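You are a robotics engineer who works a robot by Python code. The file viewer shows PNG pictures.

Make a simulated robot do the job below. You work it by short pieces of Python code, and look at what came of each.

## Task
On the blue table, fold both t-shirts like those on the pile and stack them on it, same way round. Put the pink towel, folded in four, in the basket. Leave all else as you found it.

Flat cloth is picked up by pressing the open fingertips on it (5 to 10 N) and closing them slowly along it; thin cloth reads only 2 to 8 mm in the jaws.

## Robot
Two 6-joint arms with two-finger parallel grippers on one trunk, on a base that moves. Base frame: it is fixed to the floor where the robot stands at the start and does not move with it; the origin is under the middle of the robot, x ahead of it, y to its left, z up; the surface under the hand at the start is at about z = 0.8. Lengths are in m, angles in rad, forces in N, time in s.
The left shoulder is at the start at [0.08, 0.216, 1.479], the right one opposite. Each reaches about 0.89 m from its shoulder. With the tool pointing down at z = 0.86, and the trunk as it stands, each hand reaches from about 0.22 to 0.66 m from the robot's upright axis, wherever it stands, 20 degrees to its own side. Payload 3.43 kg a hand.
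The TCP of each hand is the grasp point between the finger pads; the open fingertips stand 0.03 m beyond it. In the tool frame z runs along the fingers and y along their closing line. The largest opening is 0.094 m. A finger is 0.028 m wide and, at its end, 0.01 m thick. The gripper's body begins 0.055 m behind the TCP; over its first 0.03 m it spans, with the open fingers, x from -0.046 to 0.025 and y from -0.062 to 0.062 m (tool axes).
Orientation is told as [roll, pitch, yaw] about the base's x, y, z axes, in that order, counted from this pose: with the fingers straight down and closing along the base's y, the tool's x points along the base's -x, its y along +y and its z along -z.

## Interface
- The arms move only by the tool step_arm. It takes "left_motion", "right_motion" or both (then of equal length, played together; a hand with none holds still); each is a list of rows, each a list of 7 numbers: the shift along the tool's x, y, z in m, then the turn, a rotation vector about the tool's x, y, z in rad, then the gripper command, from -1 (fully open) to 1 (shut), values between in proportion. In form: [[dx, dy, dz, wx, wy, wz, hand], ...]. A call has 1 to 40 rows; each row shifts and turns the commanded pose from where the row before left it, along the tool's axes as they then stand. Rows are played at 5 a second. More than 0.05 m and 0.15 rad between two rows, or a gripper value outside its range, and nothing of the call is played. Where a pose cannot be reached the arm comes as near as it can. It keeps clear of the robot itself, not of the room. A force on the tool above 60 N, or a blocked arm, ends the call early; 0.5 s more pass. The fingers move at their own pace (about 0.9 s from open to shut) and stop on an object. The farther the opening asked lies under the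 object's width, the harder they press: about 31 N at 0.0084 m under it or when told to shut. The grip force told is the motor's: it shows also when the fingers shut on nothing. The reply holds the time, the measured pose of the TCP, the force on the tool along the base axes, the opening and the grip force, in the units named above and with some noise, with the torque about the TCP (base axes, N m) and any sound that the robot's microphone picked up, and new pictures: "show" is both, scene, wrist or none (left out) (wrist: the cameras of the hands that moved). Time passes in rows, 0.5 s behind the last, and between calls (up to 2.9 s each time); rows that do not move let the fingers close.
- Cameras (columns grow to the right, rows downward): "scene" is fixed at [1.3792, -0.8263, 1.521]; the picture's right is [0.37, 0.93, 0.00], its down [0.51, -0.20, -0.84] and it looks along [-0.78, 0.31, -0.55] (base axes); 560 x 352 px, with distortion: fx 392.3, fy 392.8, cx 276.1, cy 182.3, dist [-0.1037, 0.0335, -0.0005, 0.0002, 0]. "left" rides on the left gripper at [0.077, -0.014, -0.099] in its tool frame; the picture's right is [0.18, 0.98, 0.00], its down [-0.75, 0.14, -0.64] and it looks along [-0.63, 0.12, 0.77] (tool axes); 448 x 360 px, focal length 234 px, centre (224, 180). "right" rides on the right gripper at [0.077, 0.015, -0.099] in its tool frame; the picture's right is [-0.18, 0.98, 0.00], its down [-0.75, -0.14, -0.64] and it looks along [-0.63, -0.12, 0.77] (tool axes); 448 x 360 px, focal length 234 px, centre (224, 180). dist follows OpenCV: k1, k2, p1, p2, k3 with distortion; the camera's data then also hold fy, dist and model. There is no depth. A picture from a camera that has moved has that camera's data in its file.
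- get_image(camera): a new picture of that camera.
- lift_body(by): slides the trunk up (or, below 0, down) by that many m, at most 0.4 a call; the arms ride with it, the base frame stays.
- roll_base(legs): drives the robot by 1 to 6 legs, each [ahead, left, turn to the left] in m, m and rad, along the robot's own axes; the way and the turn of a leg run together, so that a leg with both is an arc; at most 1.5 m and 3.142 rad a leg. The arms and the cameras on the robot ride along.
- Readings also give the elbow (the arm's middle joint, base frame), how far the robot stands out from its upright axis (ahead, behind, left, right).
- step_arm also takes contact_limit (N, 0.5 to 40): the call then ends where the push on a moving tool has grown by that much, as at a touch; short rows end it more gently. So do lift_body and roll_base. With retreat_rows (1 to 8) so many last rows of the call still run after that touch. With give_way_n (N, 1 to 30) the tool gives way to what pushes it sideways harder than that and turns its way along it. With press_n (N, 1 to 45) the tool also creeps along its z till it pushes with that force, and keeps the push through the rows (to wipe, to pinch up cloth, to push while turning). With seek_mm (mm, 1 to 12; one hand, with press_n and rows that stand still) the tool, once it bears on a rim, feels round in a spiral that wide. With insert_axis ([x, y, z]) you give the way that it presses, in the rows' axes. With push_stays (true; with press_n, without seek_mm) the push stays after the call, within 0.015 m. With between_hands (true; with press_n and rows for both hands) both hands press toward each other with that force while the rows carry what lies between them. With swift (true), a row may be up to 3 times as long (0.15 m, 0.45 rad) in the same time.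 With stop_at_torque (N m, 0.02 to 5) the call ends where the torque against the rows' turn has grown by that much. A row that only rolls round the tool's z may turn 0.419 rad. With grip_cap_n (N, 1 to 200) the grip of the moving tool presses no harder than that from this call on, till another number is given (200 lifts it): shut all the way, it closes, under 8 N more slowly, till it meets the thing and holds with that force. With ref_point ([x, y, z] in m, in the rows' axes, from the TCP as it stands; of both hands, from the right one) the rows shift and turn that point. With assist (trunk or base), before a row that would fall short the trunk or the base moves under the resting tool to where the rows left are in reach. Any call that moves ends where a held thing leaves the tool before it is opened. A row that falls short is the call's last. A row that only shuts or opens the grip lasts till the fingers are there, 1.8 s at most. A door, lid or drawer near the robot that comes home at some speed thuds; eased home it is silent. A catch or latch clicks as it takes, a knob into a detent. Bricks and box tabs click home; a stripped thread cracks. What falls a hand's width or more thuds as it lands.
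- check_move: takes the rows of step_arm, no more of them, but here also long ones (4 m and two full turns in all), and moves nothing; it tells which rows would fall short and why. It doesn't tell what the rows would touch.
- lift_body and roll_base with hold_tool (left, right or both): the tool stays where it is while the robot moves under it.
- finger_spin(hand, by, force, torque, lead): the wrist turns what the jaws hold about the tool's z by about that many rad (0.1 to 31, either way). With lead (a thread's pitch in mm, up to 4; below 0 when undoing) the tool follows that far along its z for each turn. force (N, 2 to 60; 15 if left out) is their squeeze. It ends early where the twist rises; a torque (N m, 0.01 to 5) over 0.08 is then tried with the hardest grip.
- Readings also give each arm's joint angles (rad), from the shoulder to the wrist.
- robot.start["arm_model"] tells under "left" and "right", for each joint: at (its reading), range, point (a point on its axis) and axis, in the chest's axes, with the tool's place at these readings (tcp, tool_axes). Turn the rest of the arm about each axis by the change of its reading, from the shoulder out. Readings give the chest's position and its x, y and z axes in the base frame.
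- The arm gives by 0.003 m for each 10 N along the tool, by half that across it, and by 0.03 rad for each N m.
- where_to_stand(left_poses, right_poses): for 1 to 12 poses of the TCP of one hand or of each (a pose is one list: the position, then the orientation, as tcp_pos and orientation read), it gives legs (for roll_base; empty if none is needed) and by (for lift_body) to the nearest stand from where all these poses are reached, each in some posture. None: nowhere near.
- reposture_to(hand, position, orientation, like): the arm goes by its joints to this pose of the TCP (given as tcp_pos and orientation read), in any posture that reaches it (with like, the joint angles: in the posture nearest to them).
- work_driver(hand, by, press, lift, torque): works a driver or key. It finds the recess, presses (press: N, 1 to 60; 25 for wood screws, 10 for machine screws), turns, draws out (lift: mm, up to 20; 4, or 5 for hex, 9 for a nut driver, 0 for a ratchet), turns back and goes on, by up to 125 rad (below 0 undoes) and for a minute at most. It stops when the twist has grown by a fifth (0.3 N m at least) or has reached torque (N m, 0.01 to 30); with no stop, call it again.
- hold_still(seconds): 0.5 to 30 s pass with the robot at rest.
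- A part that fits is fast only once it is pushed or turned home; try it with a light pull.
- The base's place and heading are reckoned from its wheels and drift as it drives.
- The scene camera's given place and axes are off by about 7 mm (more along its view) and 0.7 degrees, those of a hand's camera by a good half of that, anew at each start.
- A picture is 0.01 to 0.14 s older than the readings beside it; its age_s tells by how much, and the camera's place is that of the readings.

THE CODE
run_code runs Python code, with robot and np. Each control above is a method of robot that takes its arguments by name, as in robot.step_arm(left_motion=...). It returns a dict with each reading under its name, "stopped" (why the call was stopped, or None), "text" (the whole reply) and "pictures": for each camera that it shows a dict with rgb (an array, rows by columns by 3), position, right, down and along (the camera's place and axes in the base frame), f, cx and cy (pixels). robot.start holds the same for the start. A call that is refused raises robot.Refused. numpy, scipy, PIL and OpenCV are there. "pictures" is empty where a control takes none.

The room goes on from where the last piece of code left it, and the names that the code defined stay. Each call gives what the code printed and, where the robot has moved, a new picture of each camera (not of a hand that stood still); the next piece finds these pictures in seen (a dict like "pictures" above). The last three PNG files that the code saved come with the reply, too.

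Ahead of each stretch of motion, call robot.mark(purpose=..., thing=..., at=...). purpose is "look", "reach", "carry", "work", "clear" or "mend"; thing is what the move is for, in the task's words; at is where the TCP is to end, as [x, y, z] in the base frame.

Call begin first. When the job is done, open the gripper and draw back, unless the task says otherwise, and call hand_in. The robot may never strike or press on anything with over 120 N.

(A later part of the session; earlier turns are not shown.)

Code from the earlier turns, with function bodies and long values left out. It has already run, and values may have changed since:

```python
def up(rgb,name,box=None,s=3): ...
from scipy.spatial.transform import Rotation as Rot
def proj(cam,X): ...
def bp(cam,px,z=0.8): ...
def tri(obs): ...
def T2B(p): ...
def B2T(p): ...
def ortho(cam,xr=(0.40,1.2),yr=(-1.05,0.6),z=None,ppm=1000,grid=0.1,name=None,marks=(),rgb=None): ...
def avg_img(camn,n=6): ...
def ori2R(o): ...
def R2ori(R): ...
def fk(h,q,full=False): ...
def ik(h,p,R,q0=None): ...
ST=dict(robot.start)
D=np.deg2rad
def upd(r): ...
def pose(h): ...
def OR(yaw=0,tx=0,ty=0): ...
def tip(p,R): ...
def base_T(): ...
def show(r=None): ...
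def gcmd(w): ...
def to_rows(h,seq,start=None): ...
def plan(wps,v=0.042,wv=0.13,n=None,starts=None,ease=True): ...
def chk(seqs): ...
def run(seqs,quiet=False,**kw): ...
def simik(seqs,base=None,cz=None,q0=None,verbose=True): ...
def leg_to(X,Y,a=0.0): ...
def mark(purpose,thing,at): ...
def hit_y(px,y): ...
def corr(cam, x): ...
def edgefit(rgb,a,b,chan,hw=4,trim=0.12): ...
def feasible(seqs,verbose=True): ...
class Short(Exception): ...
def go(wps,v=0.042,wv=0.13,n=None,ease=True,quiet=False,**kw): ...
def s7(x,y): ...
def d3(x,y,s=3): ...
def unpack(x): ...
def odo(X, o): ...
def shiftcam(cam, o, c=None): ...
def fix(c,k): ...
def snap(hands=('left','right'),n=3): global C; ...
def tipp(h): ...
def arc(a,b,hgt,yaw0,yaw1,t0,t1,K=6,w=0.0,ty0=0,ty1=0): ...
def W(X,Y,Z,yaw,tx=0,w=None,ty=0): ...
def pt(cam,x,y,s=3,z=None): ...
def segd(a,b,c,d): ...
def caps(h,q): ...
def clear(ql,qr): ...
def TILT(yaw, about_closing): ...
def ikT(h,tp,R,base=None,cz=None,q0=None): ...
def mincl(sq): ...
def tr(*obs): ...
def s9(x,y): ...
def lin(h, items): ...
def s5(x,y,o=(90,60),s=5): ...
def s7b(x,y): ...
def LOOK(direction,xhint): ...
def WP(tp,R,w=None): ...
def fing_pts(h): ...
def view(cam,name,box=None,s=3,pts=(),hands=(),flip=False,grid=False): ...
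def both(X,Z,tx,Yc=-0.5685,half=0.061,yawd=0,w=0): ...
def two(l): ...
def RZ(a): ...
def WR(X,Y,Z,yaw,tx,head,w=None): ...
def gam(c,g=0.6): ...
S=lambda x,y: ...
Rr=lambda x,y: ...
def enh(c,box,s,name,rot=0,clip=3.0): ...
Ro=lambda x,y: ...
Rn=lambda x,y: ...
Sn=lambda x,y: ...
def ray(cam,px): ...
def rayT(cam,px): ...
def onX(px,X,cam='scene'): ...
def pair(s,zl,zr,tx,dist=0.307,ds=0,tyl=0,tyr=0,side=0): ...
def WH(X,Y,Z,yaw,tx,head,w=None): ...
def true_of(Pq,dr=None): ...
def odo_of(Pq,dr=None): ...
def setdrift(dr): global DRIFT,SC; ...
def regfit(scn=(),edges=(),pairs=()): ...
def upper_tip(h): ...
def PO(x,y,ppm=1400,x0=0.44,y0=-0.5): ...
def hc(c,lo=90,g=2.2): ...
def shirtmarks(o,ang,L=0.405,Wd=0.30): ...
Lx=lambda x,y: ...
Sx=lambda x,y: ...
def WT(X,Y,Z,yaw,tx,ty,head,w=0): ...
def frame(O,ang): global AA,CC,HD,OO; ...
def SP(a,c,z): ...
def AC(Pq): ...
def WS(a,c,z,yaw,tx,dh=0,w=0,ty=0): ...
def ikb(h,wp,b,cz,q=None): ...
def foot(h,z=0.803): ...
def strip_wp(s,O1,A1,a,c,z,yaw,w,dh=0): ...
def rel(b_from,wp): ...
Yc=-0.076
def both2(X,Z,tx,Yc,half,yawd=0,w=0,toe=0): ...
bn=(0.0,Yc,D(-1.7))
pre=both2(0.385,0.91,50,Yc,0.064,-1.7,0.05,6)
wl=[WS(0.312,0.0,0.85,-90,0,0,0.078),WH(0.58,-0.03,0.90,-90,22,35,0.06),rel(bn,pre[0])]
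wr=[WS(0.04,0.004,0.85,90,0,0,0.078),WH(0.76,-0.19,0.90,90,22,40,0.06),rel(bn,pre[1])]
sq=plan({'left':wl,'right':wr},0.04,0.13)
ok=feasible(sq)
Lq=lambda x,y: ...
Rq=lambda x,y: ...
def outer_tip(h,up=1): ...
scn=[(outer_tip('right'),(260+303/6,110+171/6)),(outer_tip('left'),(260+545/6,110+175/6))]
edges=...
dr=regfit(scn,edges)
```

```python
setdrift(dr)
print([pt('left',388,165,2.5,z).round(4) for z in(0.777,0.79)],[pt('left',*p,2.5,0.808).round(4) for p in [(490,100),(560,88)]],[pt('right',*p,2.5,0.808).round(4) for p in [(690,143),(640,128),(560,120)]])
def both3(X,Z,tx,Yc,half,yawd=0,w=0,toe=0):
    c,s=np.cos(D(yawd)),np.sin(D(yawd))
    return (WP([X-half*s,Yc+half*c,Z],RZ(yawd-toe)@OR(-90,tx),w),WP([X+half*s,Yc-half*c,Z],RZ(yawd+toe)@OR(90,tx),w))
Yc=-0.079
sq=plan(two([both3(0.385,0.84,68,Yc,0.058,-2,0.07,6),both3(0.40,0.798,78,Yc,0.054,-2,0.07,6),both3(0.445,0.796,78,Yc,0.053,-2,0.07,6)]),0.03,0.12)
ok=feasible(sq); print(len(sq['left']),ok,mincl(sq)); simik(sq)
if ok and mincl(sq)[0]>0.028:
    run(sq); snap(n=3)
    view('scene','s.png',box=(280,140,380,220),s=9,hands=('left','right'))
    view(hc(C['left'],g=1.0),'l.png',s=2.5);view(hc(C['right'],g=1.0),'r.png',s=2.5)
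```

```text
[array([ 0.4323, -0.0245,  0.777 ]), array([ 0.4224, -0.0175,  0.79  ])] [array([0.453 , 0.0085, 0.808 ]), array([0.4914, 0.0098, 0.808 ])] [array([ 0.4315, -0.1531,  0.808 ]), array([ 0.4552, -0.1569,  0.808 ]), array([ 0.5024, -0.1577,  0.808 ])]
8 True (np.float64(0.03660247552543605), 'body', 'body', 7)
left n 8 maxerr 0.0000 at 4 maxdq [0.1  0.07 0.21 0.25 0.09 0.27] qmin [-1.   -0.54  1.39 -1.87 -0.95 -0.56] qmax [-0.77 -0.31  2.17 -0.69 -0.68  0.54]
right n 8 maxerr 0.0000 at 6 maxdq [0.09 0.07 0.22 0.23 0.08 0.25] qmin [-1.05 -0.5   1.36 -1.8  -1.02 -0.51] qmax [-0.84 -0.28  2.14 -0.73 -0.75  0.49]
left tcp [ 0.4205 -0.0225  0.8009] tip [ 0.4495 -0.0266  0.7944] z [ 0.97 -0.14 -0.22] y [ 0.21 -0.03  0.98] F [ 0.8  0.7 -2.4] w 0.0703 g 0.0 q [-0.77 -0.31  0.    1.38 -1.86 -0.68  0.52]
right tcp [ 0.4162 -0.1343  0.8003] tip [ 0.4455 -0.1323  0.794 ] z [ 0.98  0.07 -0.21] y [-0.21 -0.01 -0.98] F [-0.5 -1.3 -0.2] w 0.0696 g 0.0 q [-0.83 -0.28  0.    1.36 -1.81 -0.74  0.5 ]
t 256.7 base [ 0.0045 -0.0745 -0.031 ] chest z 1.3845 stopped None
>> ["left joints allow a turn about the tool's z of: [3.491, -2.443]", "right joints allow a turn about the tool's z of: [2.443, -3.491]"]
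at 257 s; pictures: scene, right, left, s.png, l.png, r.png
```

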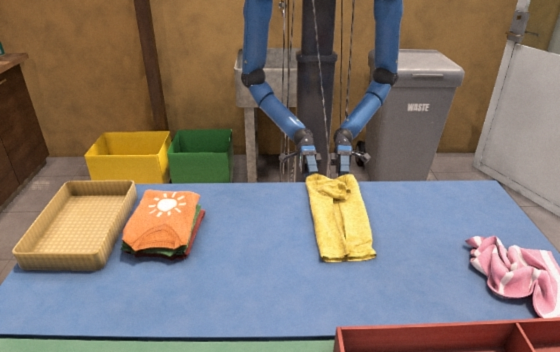

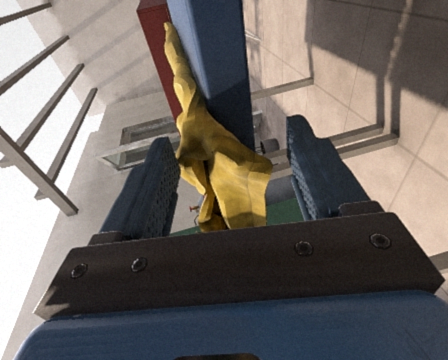

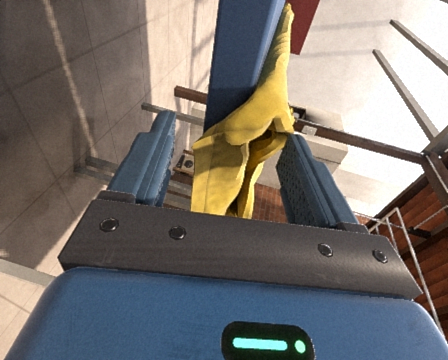

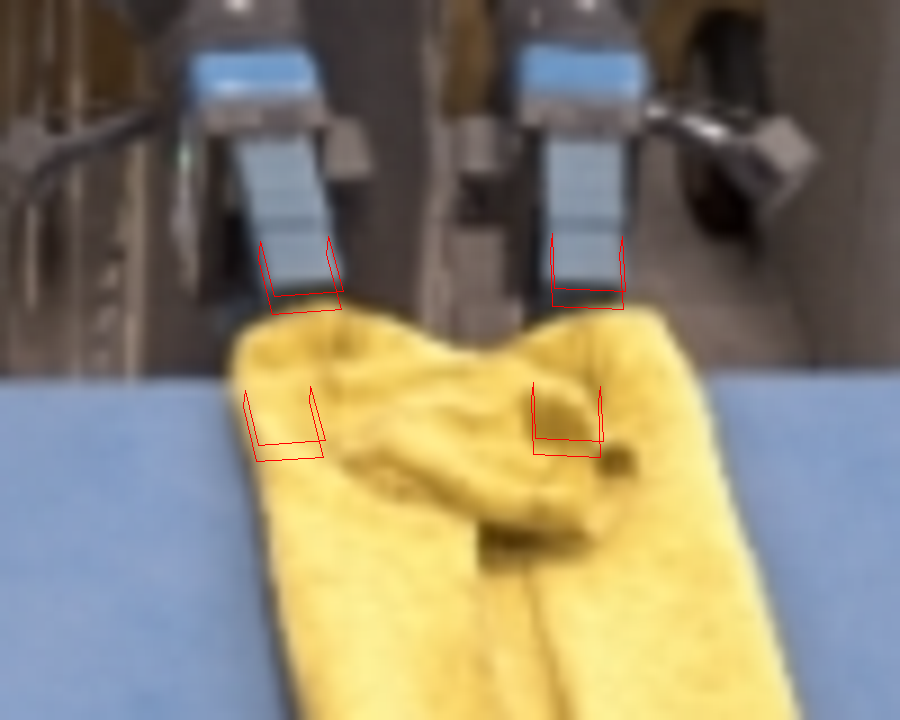

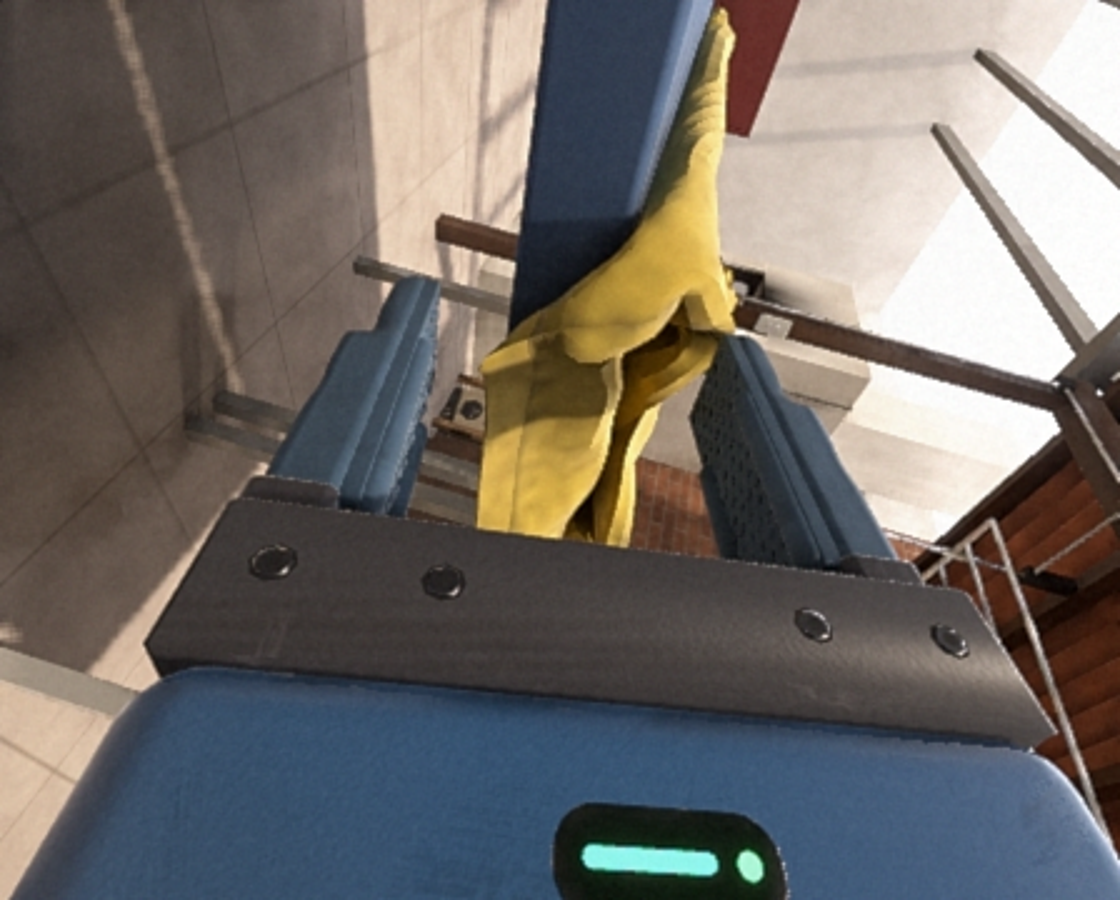

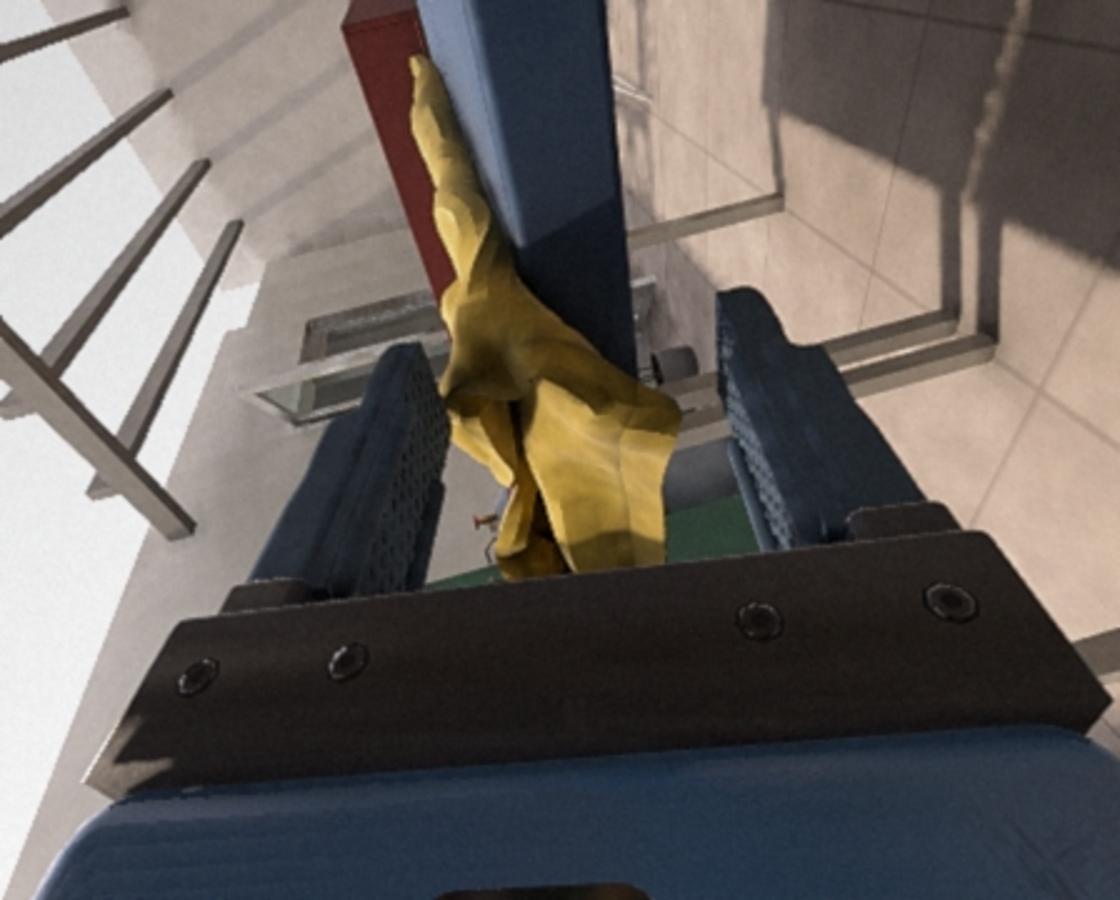

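```python
def pairW(X,Z,tx,w,toe=6,yl=-0.021,yr=-0.133,dX=0.005):
    sh=-0.035*(X-0.45)
    return (WP([X+dX/2,yl+sh,Z],RZ(-2-toe)@OR(-90,tx),w),WP([X-dX/2,yr+sh,Z],RZ(-2+toe)@OR(90,tx),w))
l=[pairW(0.450,0.797,78,0.058,yl=-0.024),pairW(0.452,0.80,78,0.044),pairW(0.453,0.801,78,0.03),pairW(0.453,0.802,78,0.018)]+[pairW(0.453,0.802,78,0.0)]*4
sq=two(l); ok=feasible(sq); print(ok,mincl(sq))
if ok:
    run(sq); snap(n=2)
    view(hc(C['left'],g=1.0),'l.png',s=2.5);view(hc(C['right'],g=1.0),'r.png',s=2.5)
```

```text
True (np.float64(0.03971717936080103), 'body', 'body', 0)
left tcp [ 0.4264 -0.0167  0.8089] tip [ 0.4555 -0.0209  0.8028] z [ 0.97 -0.14 -0.2 ] y [ 0.2  -0.03  0.98] F [ 1.6  0.2 -1. ] w 0.0043 g 31.1 q [-0.73 -0.32  0.    1.41 -1.88 -0.64  0.52]
right tcp [ 0.4214 -0.1353  0.8087] tip [ 0.4507 -0.1333  0.8025] z [ 0.98  0.07 -0.21] y [-0.21 -0.01 -0.98] F [ 1.  -1.2  0.7] w 0.0056 g 31.2 q [-0.81 -0.28  0.    1.39 -1.8  -0.71  0.47]
t 259.8 base [ 0.0045 -0.0745 -0.031 ] chest z 1.3845 stopped None
>> ["left joints allow a turn about the tool's z of: [3.491, -2.443]", "right joints allow a turn about the tool's z of: [2.443, -3.491]"]
at 260 s; pictures: scene, right, left, l.png, r.png
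```

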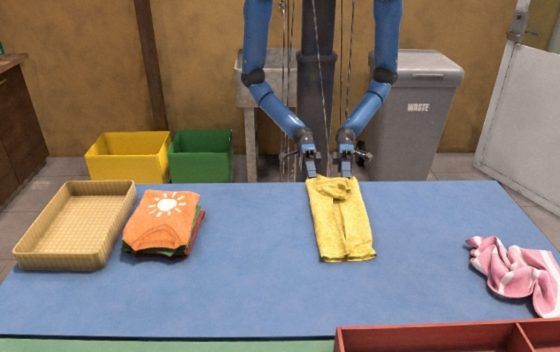

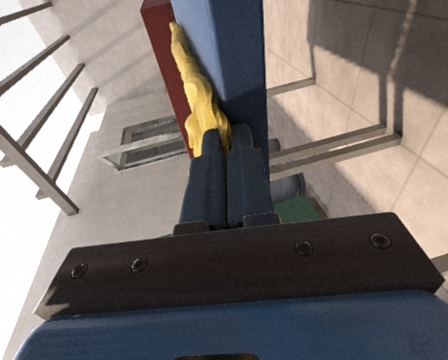

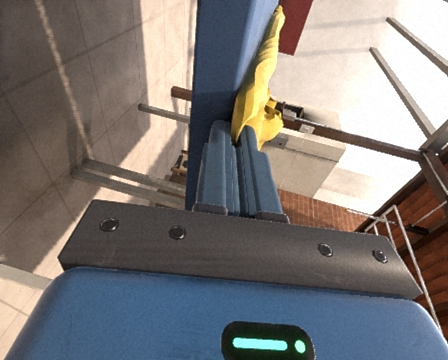

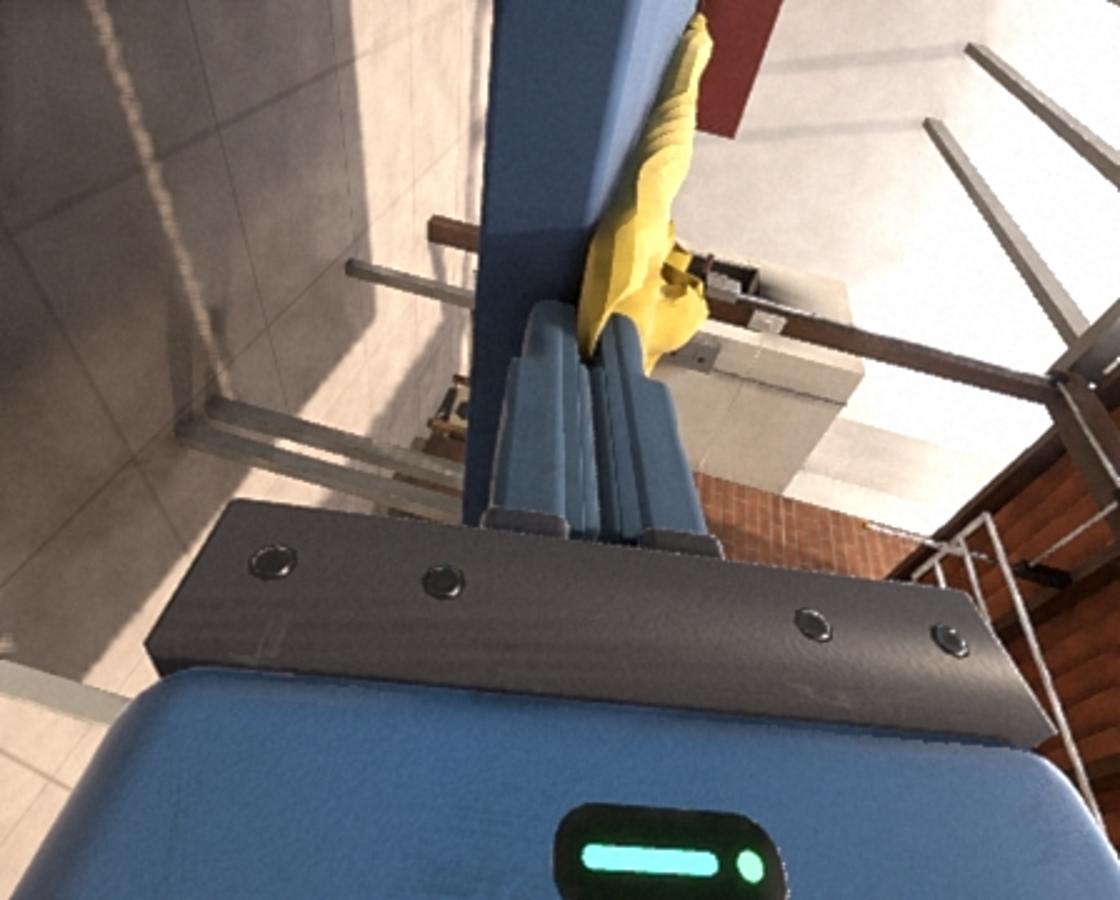

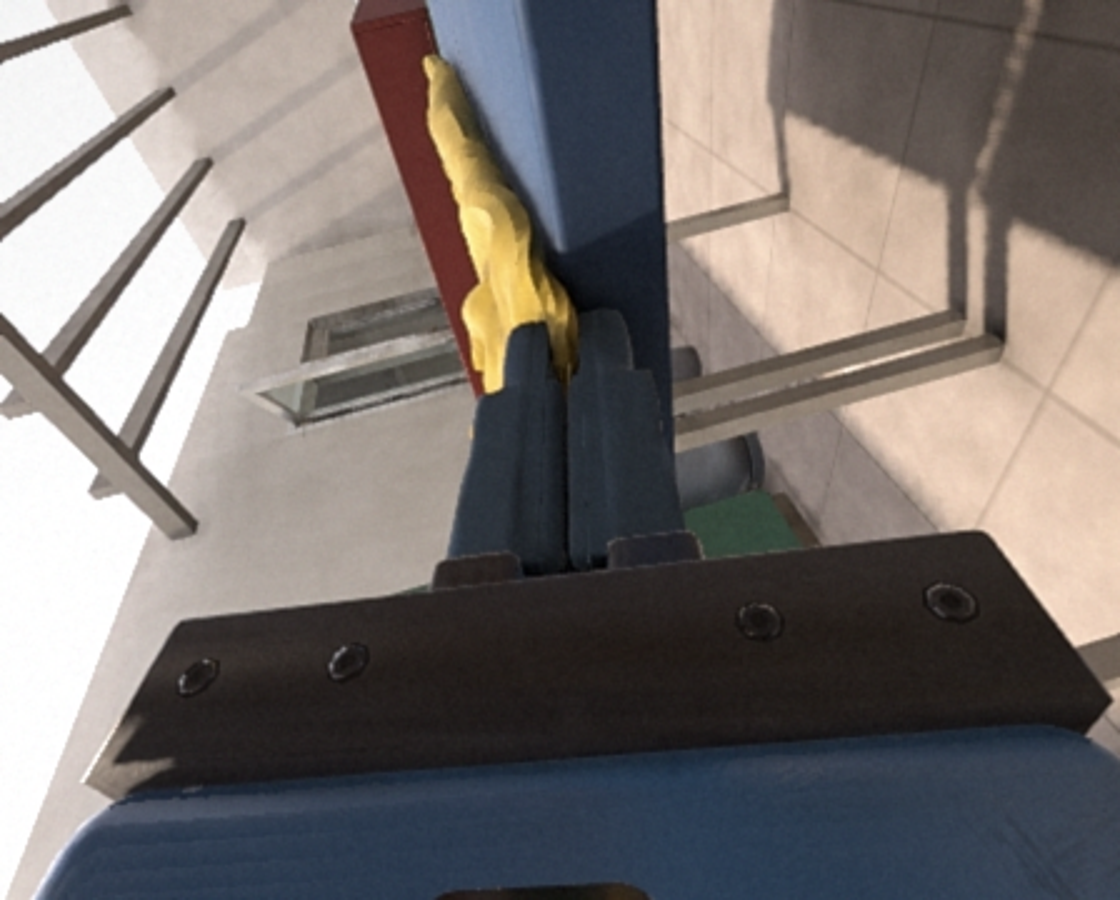

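```python
sq=plan(two([pairW(0.455,0.84,72,0),pairW(0.48,0.892,55,0,toe=5),pairW(0.535,0.935,25,0,toe=2)]),0.03,0.13)
ok=feasible(sq); print(len(sq['left']),ok,mincl(sq)); simik(sq)
bn=(0.205,-0.0815,base_T()[2])
for t in(-25,-20,-15,-10): 
    e=pairW(0.80,0.83,t,0,toe=0); print(t,[round(ikb(h,wp,bn,1.385,np.array(qq))[1],4) for h,wp,qq in zip(('left','right'),e,([-0.3,0.5,0,1,0,-1.6,-1.3],[-0.3,0.5,0,1,0,-1.6,-1.3]))])
if ok and mincl(sq)[0]>0.02:
    mark('work','yellow t-shirt half fold',(0.80,-0.088,0.86)); run(sq,quiet=True)
    r=upd(robot.roll_base(legs=[leg_to(*bn)])); show(r)
    snap(n=4)
    view('scene','s.png',box=(260,130,420,290),s=6,hands=('left','right'))
    view(hc(C['left'],g=1.0),'l.png',s=2.5);view(hc(C['right'],g=1.0),'r.png',s=2.5)
```

```text
10 True (np.float64(0.024228025448646273), 'body', 'body', 9)
left n 10 maxerr 0.0000 at 8 maxdq [0.06 0.11 0.16 0.44 0.2  0.46] qmin [-0.71 -0.39  1.52 -1.73 -1.65 -1.26] qmax [-0.39  0.13  2.05 -0.15 -0.56  0.36]
right n 10 maxerr 0.0000 at 8 maxdq [0.06 0.1  0.16 0.37 0.18 0.39] qmin [-0.81 -0.35  1.49 -1.65 -1.65 -1.21] qmax [-0.45  0.15  2.02 -0.17 -0.66  0.31]
-25 [np.float64(0.0251), np.float64(0.0273)]
-20 [np.float64(0.0112), np.float64(0.0135)]
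-15 [np.float64(0.0), np.float64(0.0)]
-10 [np.float64(0.0), np.float64(0.0)]
left tcp [ 0.7238 -0.0312  0.9626] tip [ 0.7365 -0.0321  0.9354] z [ 0.42 -0.03 -0.91] y [ 0.9  -0.06  0.42] F [ 0.4  1.6 -1.3] w 0.004 g 30.8 q [-0.39  0.13  0.    1.93 -0.15 -1.65 -1.25]
right tcp [ 0.7182 -0.1444  0.9634] tip [ 0.7309 -0.1445  0.9362] z [ 0.42 -0.   -0.91] y [-0.91  0.   -0.42] F [-0.5 -0.7 -0.7] w 0.004 g 31.2 q [-0.44  0.15  0.    1.92 -0.17 -1.66 -1.21]
t 264.9 base [ 0.2079 -0.0795 -0.034 ] chest z 1.3845 stopped None
at 265 s; pictures: scene, right, left, s.png, l.png, r.png
```

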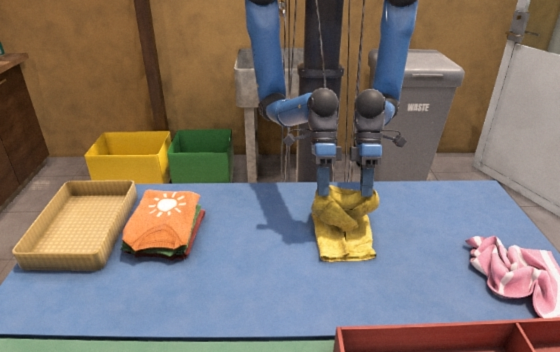

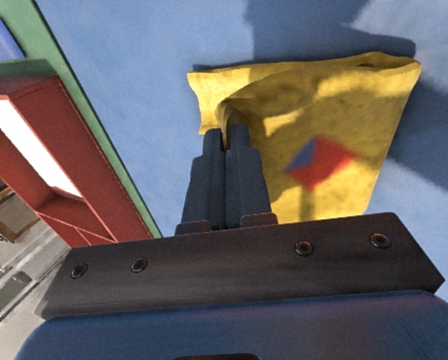

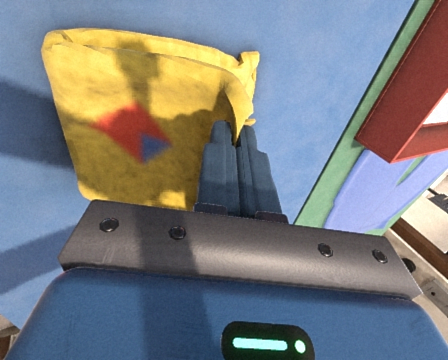

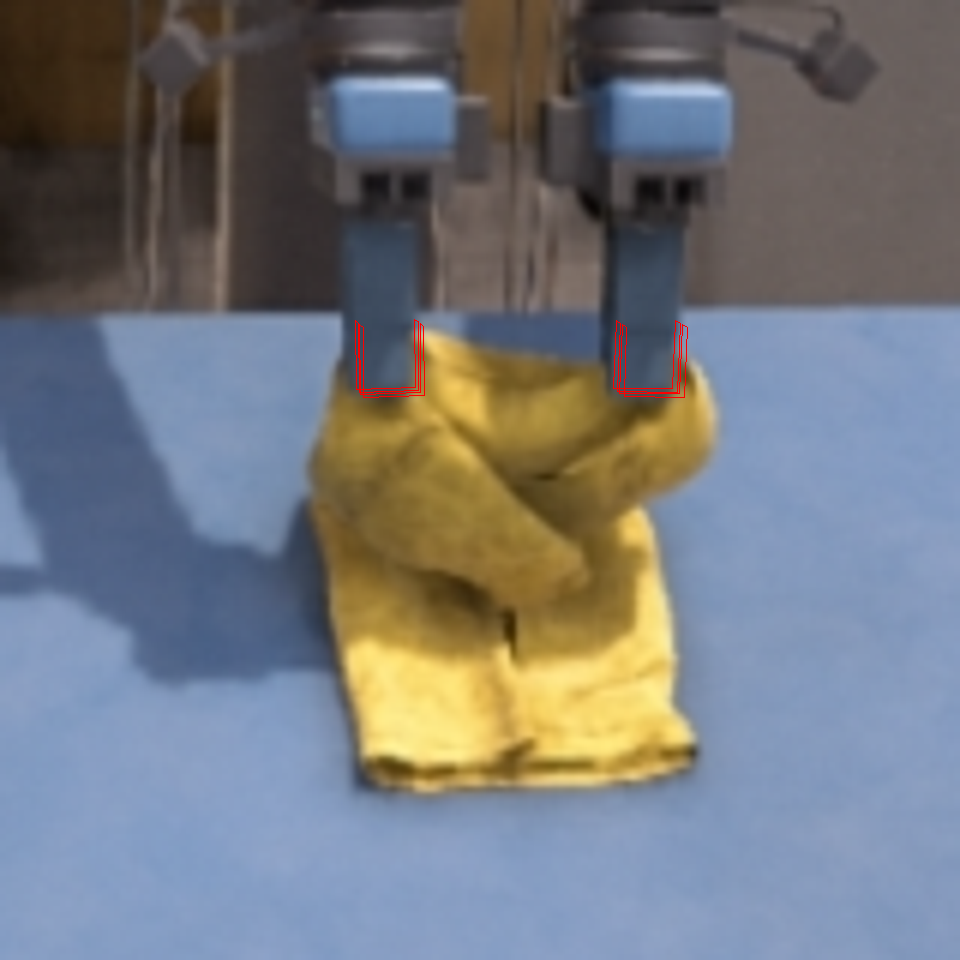

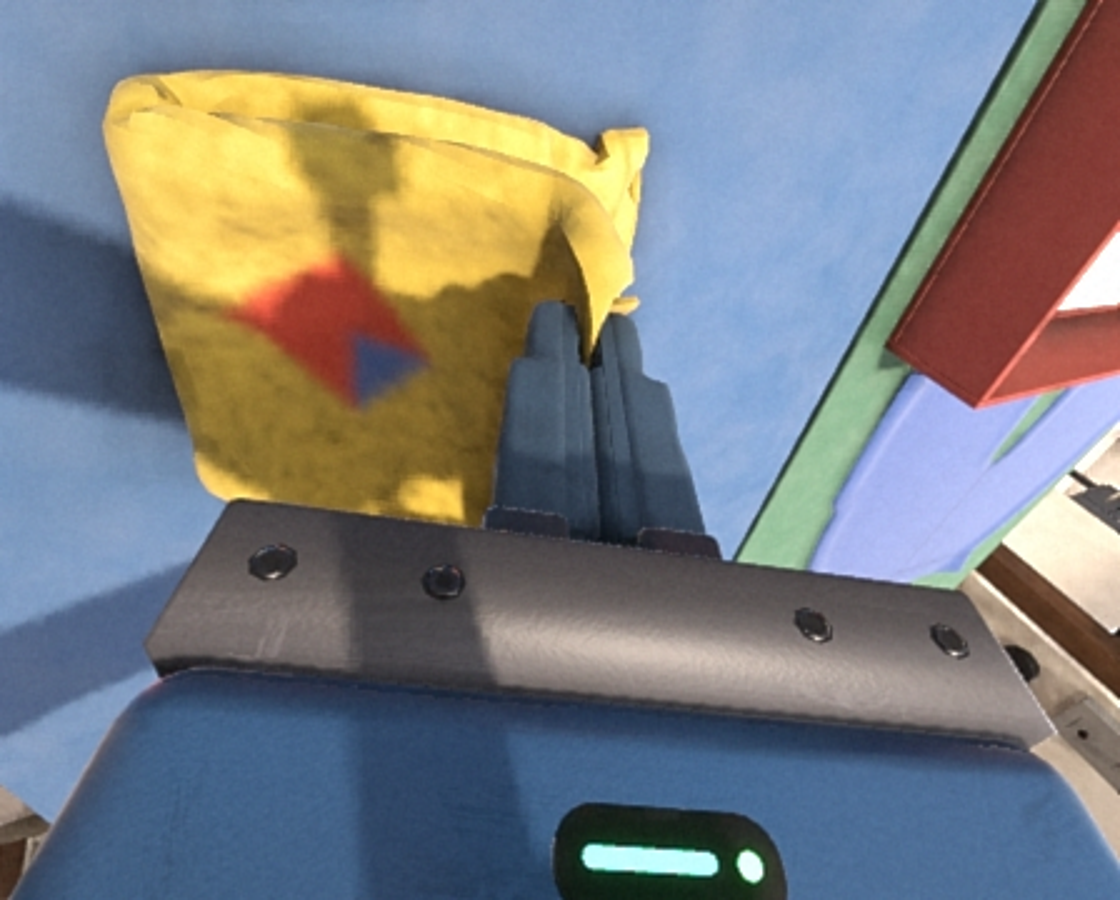

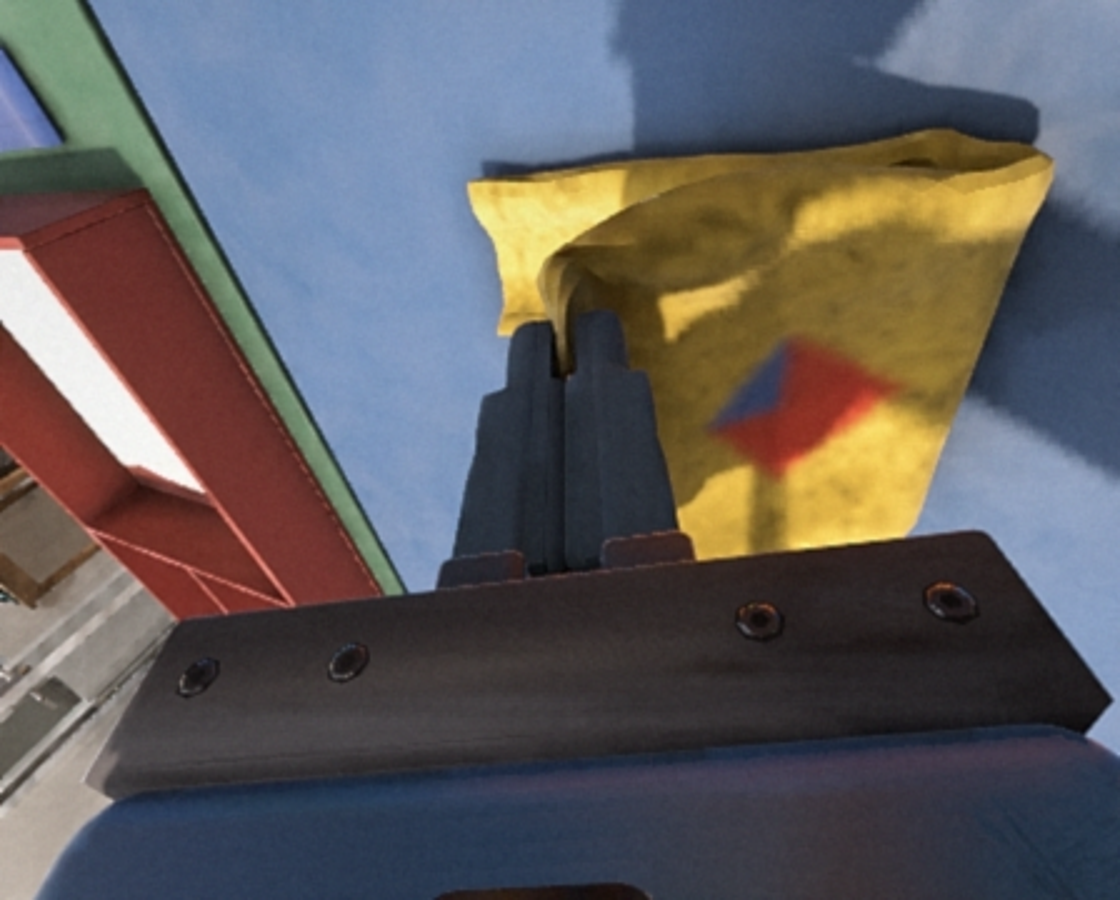

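```python
hl=pt('left',648,130,2.5,0.812); hr=pt('right',468,183,2.5,0.816); print(hl.round(4),hr.round(4),pt('right',500,333,2.5,0.81).round(4),pt('left',637,303,2.5,0.815).round(4))
print('edges',[pt('left',*p,2.5,0.808).round(3) for p in [(590,150),(450,100),(300,76),(130,80)]],[pt('right',*p,2.5,0.808).round(3) for p in [(620,168),(800,152),(940,130)]])
print('fold',tr(Lq(200,470),Rq(1052,160)),tr(Lq(108,115),Rq(915,530)))
```

```text
[ 0.832  -0.0107  0.812 ] [ 0.8376 -0.1555  0.816 ] [ 0.8475 -0.075   0.81  ] [ 0.8457 -0.0929  0.815 ]
edges [array([ 0.807, -0.02 ,  0.808]), array([ 0.746, -0.004,  0.808]), array([0.695, 0.002, 0.808]), array([ 0.646, -0.002,  0.808])] [array([ 0.767, -0.155,  0.808]), array([ 0.699, -0.156,  0.808]), array([ 0.657, -0.16 ,  0.808])]
fold (array([ 0.628 , -0.152 ,  0.8183]), array([0.0004, 0.0004])) (array([ 0.6394, -0.005 ,  0.8346]), array([0.0023, 0.0023]))
at 265 s; pictures: none, as the robot has not moved
```

```python
def pw(X,Z,tx,w,yl=-0.030,yr=-0.142): return (WP([X+0.001,yl,Z],RZ(-1)@OR(-90,tx),w),WP([X-0.001,yr,Z],RZ(-1)@OR(90,tx),w))
sq=plan(two([pw(0.772,0.89,10,0,-0.031,-0.143),pw(0.797,0.85,-5,0),pw(0.806,0.828,-14,0)]),0.025,0.12)
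ok=feasible(sq); print(len(sq['left']),ok,mincl(sq)); simik(sq)
if ok:
    run(sq); snap(n=4)
    view('scene','s.png',box=(260,130,420,290),s=6,hands=('left','right'))
    view(hc(C['left'],g=1.0),'l.png',s=2.5);view(hc(C['right'],g=1.0),'r.png',s=2.5)
```

```text
check: right hand would fall short: row 8 (row 8: the arm is stretched; short by 0.003 m and 0.017 rad; the last pose is in reach with the trunk moved by -0.05 m; with assist the robot looks for a place from which the rows are in reach)
8 False (np.float64(0.021880394976291587), 'fore2', 'fore2', 3)
left n 8 maxerr 0.0000 at 5 maxdq [0.03 0.12 0.27 0.04 0.07 0.02] qmin [-0.38  0.16  0.5  -0.13 -1.74 -1.31] qmax [-0.25  0.83  1.88  0.06 -1.57 -1.25]
right n 8 maxerr 0.0012 at 7 maxdq [0.03 0.16 0.36 0.04 0.16 0.02] qmin [-0.43  0.18  0.22 -0.15 -1.73 -1.31] qmax [-0.29  0.97  1.86  0.07 -1.42 -1.22]
at 265 s; pictures: scene
```

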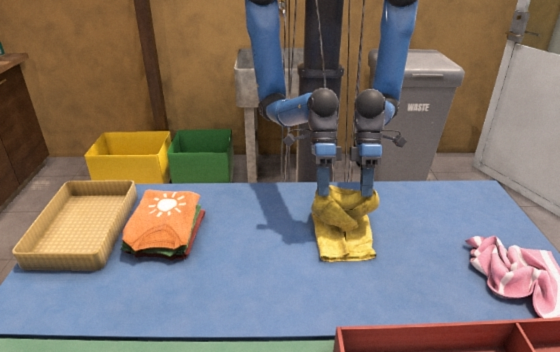

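```python
sq=plan(two([pw(0.772,0.89,12,0,-0.031,-0.143),pw(0.797,0.85,0,0),pw(0.806,0.828,-9,0)]),0.025,0.12)
ok=feasible(sq); print(len(sq['left']),ok,mincl(sq)); simik(sq)
if ok:
    run(sq); snap(n=4)
    view('scene','s.png',box=(260,130,420,290),s=6,hands=('left','right'))
    view(hc(C['left'],g=1.0),'l.png',s=2.5);view(hc(C['right'],g=1.0),'r.png',s=2.5)
```

```text
8 True (np.float64(0.021881938949211463), 'fore2', 'fore2', 3)
left n 8 maxerr 0.0000 at 2 maxdq [0.02 0.1  0.21 0.03 0.03 0.01] qmin [-0.38  0.16  0.77 -0.13 -1.71 -1.3 ] qmax [-0.26  0.7   1.89  0.04 -1.62 -1.24]
right n 8 maxerr 0.0000 at 1 maxdq [0.03 0.1  0.23 0.04 0.04 0.01] qmin [-0.43  0.17  0.67 -0.15 -1.69 -1.29] qmax [-0.3   0.75  1.86  0.04 -1.57 -1.21]
left tcp [ 0.8133 -0.0303  0.8575] tip [ 0.8085 -0.0302  0.8279] z [-0.16  0.01 -0.99] y [ 0.99 -0.02 -0.16] F [ 1.5 -0.7 -1. ] w 0.0036 g 31.2 q [-0.26  0.72  0.    0.72  0.04 -1.6  -1.3 ]
right tcp [ 0.811  -0.1418  0.8572] tip [ 0.8062 -0.1416  0.8276] z [-0.16  0.01 -0.99] y [-0.99  0.01  0.16] F [ 0.3 -1.   0.4] w 0.004 g 31.0 q [-0.3   0.78  0.    0.61  0.05 -1.54 -1.29]
t 267.5 base [ 0.2081 -0.0795 -0.034 ] chest z 1.3845 stopped None
>> ["left joints allow a turn about the tool's z of: [1.571, -2.618]", "right joints allow a turn about the tool's z of: [2.618, -1.571]"]
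at 268 s; pictures: scene, right, left, s.png, l.png, r.png
```

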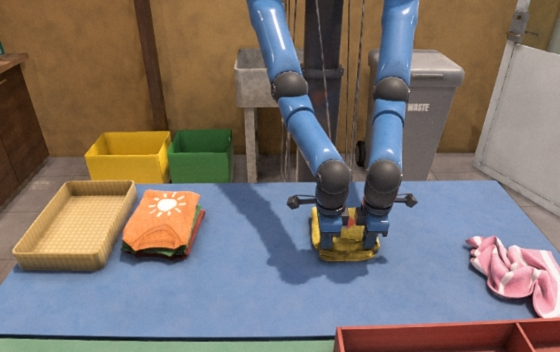

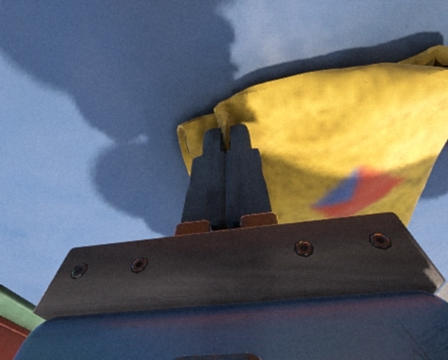

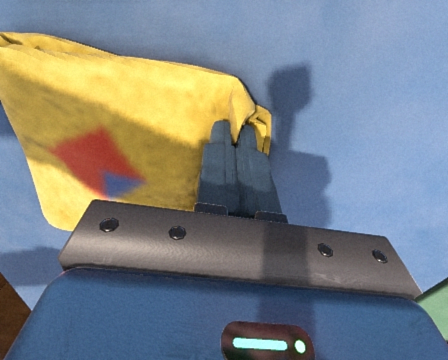

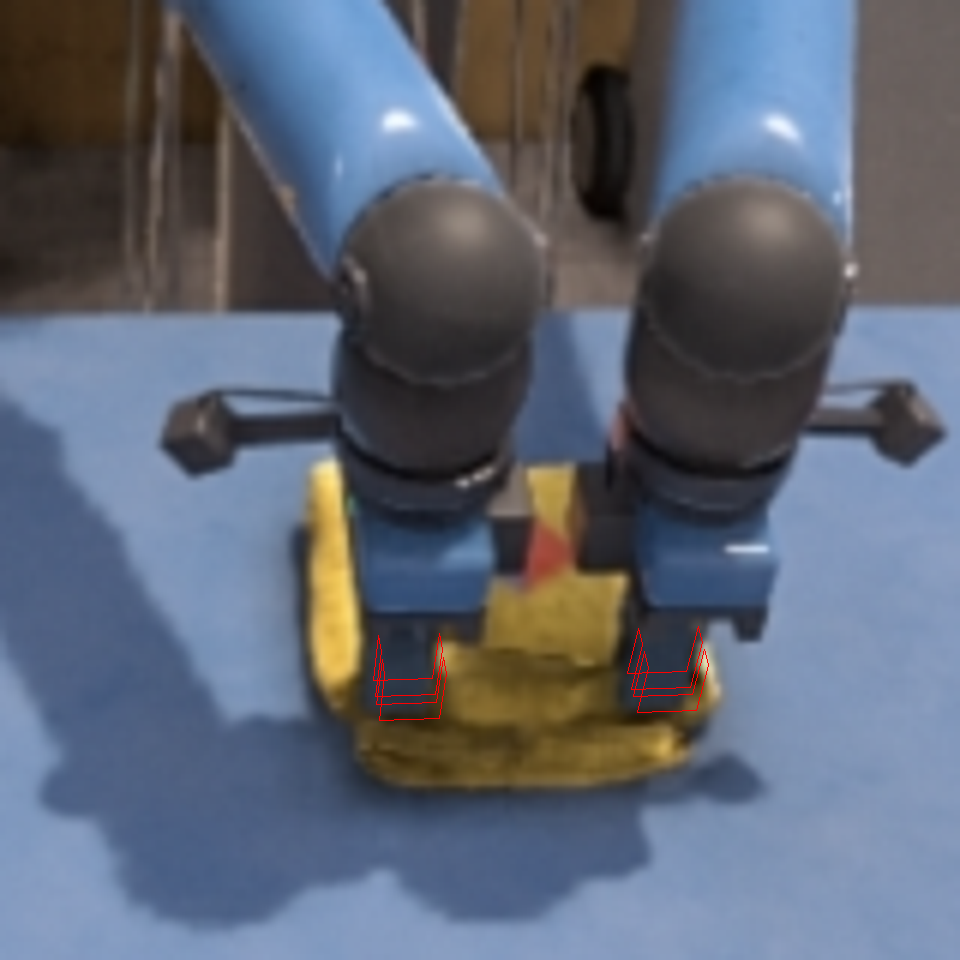

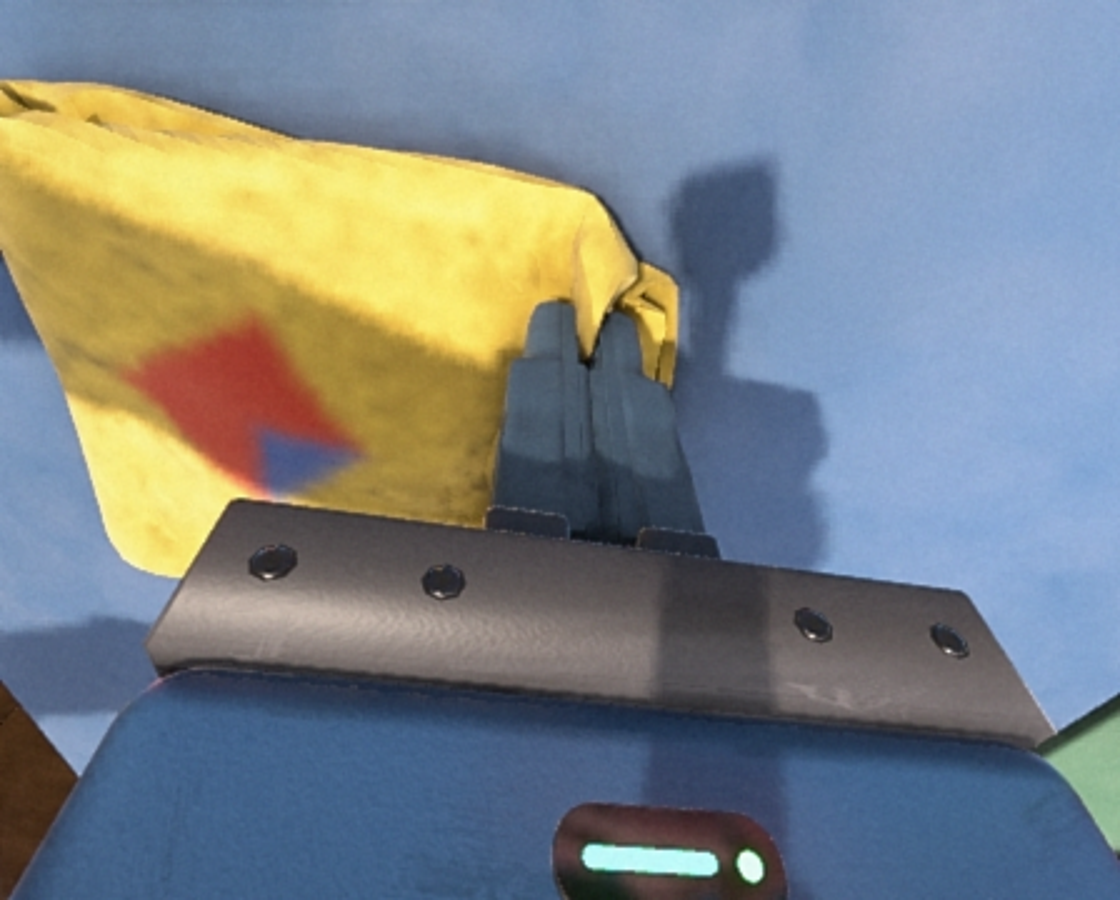

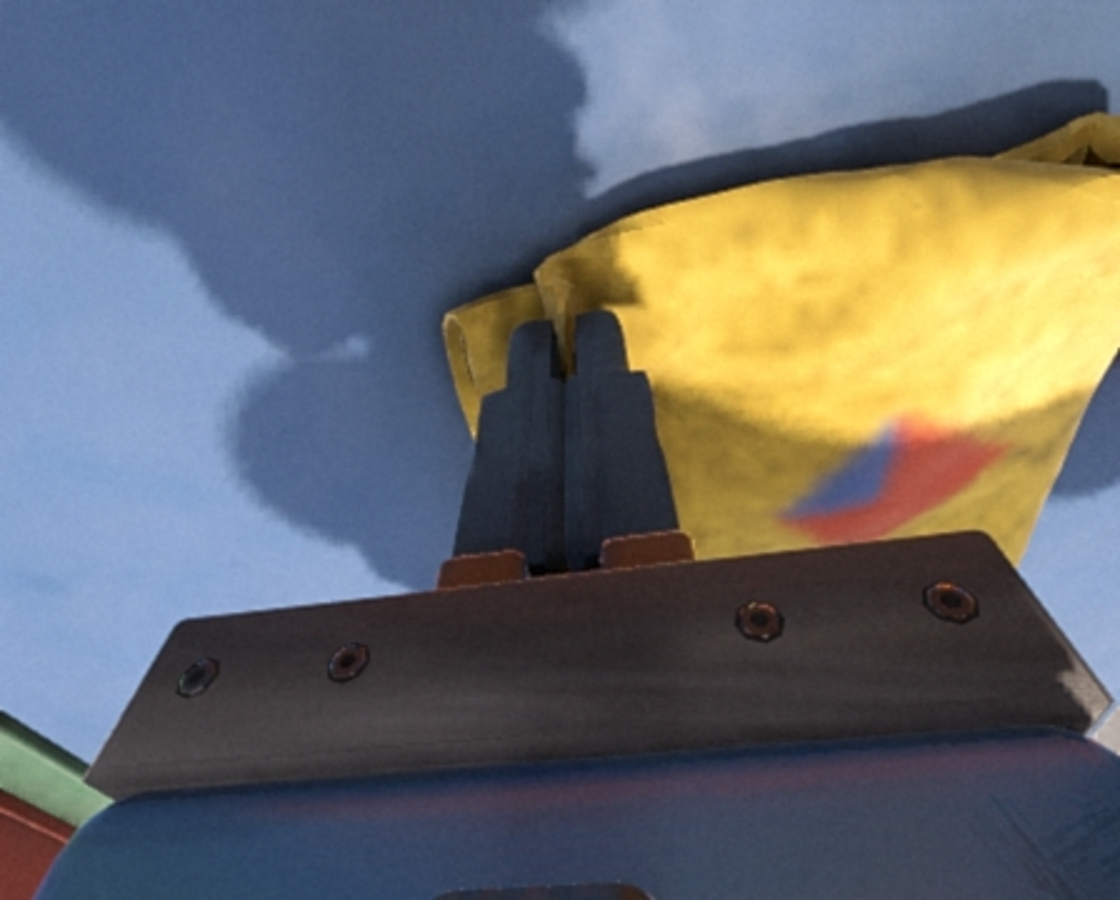

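```python
l=[pw(0.811,0.829,-7,0.014),pw(0.819,0.831,-3,0.03),pw(0.829,0.835,2,0.042),pw(0.838,0.842,6,0.046)]
sq=two(l)
sq2=plan(two([pw(0.835,0.875,12,0.05),pw(0.72,0.915,35,0.06,-0.026,-0.138),pw(0.60,0.885,52,0.066,-0.024,-0.136)]),0.04,0.13,starts={h:sq[h][-1] for h in sq})
sq={h:sq[h]+sq2[h] for h in sq}
ok=feasible(sq); print(len(sq['left']),ok,mincl(sq)); simik(sq)
if ok:
    mark('reach','folded yellow t-shirt',(0.62,-0.08,0.84))
    run(sq); snap(n=5)
    view('scene','s.png',box=(270,150,420,290),s=7,hands=('left','right'))
    view(hc(C['left'],g=1.0),'l.png',s=2.5);view(hc(C['right'],g=1.0),'r.png',s=2.5)
```

```text
13 True (np.float64(0.0219081276492573), 'fore2', 'fore2', 12)
left n 13 maxerr 0.0000 at 12 maxdq [0.12 0.17 0.24 0.14 0.11 0.19] qmin [-0.87 -0.45  0.81 -0.75 -1.6  -1.3 ] qmax [-0.26  0.68  2.13  0.03 -1.11 -0.52]
right n 13 maxerr 0.0000 at 0 maxdq [0.12 0.16 0.25 0.14 0.1  0.17] qmin [-0.92 -0.4   0.72 -0.76 -1.56 -1.28] qmax [-0.31  0.73  2.09  0.03 -1.13 -0.52]
left tcp [ 0.5776 -0.0235  0.9025] tip [ 0.6012 -0.0239  0.884 ] z [ 0.79 -0.01 -0.62] y [ 0.62 -0.01  0.79] F [ 1.6  0.6 -0.5] w 0.065 g 0.1 q [-0.86 -0.44  0.    2.09 -0.74 -1.1  -0.53]
right tcp [ 0.5755 -0.1355  0.9028] tip [ 0.5992 -0.1359  0.8845] z [ 0.79 -0.02 -0.61] y [-0.61  0.01 -0.79] F [ 1.2 -1.1  0. ] w 0.0644 g 0.0 q [-0.92 -0.4   0.    2.06 -0.76 -1.13 -0.52]
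t 270.6 base [ 0.2082 -0.0796 -0.034 ] chest z 1.3845 stopped None
>> ["left joints allow a turn about the tool's z of: [2.443, -2.618]", "right joints allow a turn about the tool's z of: [2.618, -2.443]"]
at 271 s; pictures: scene, right, left, s.png, l.png, r.png
```

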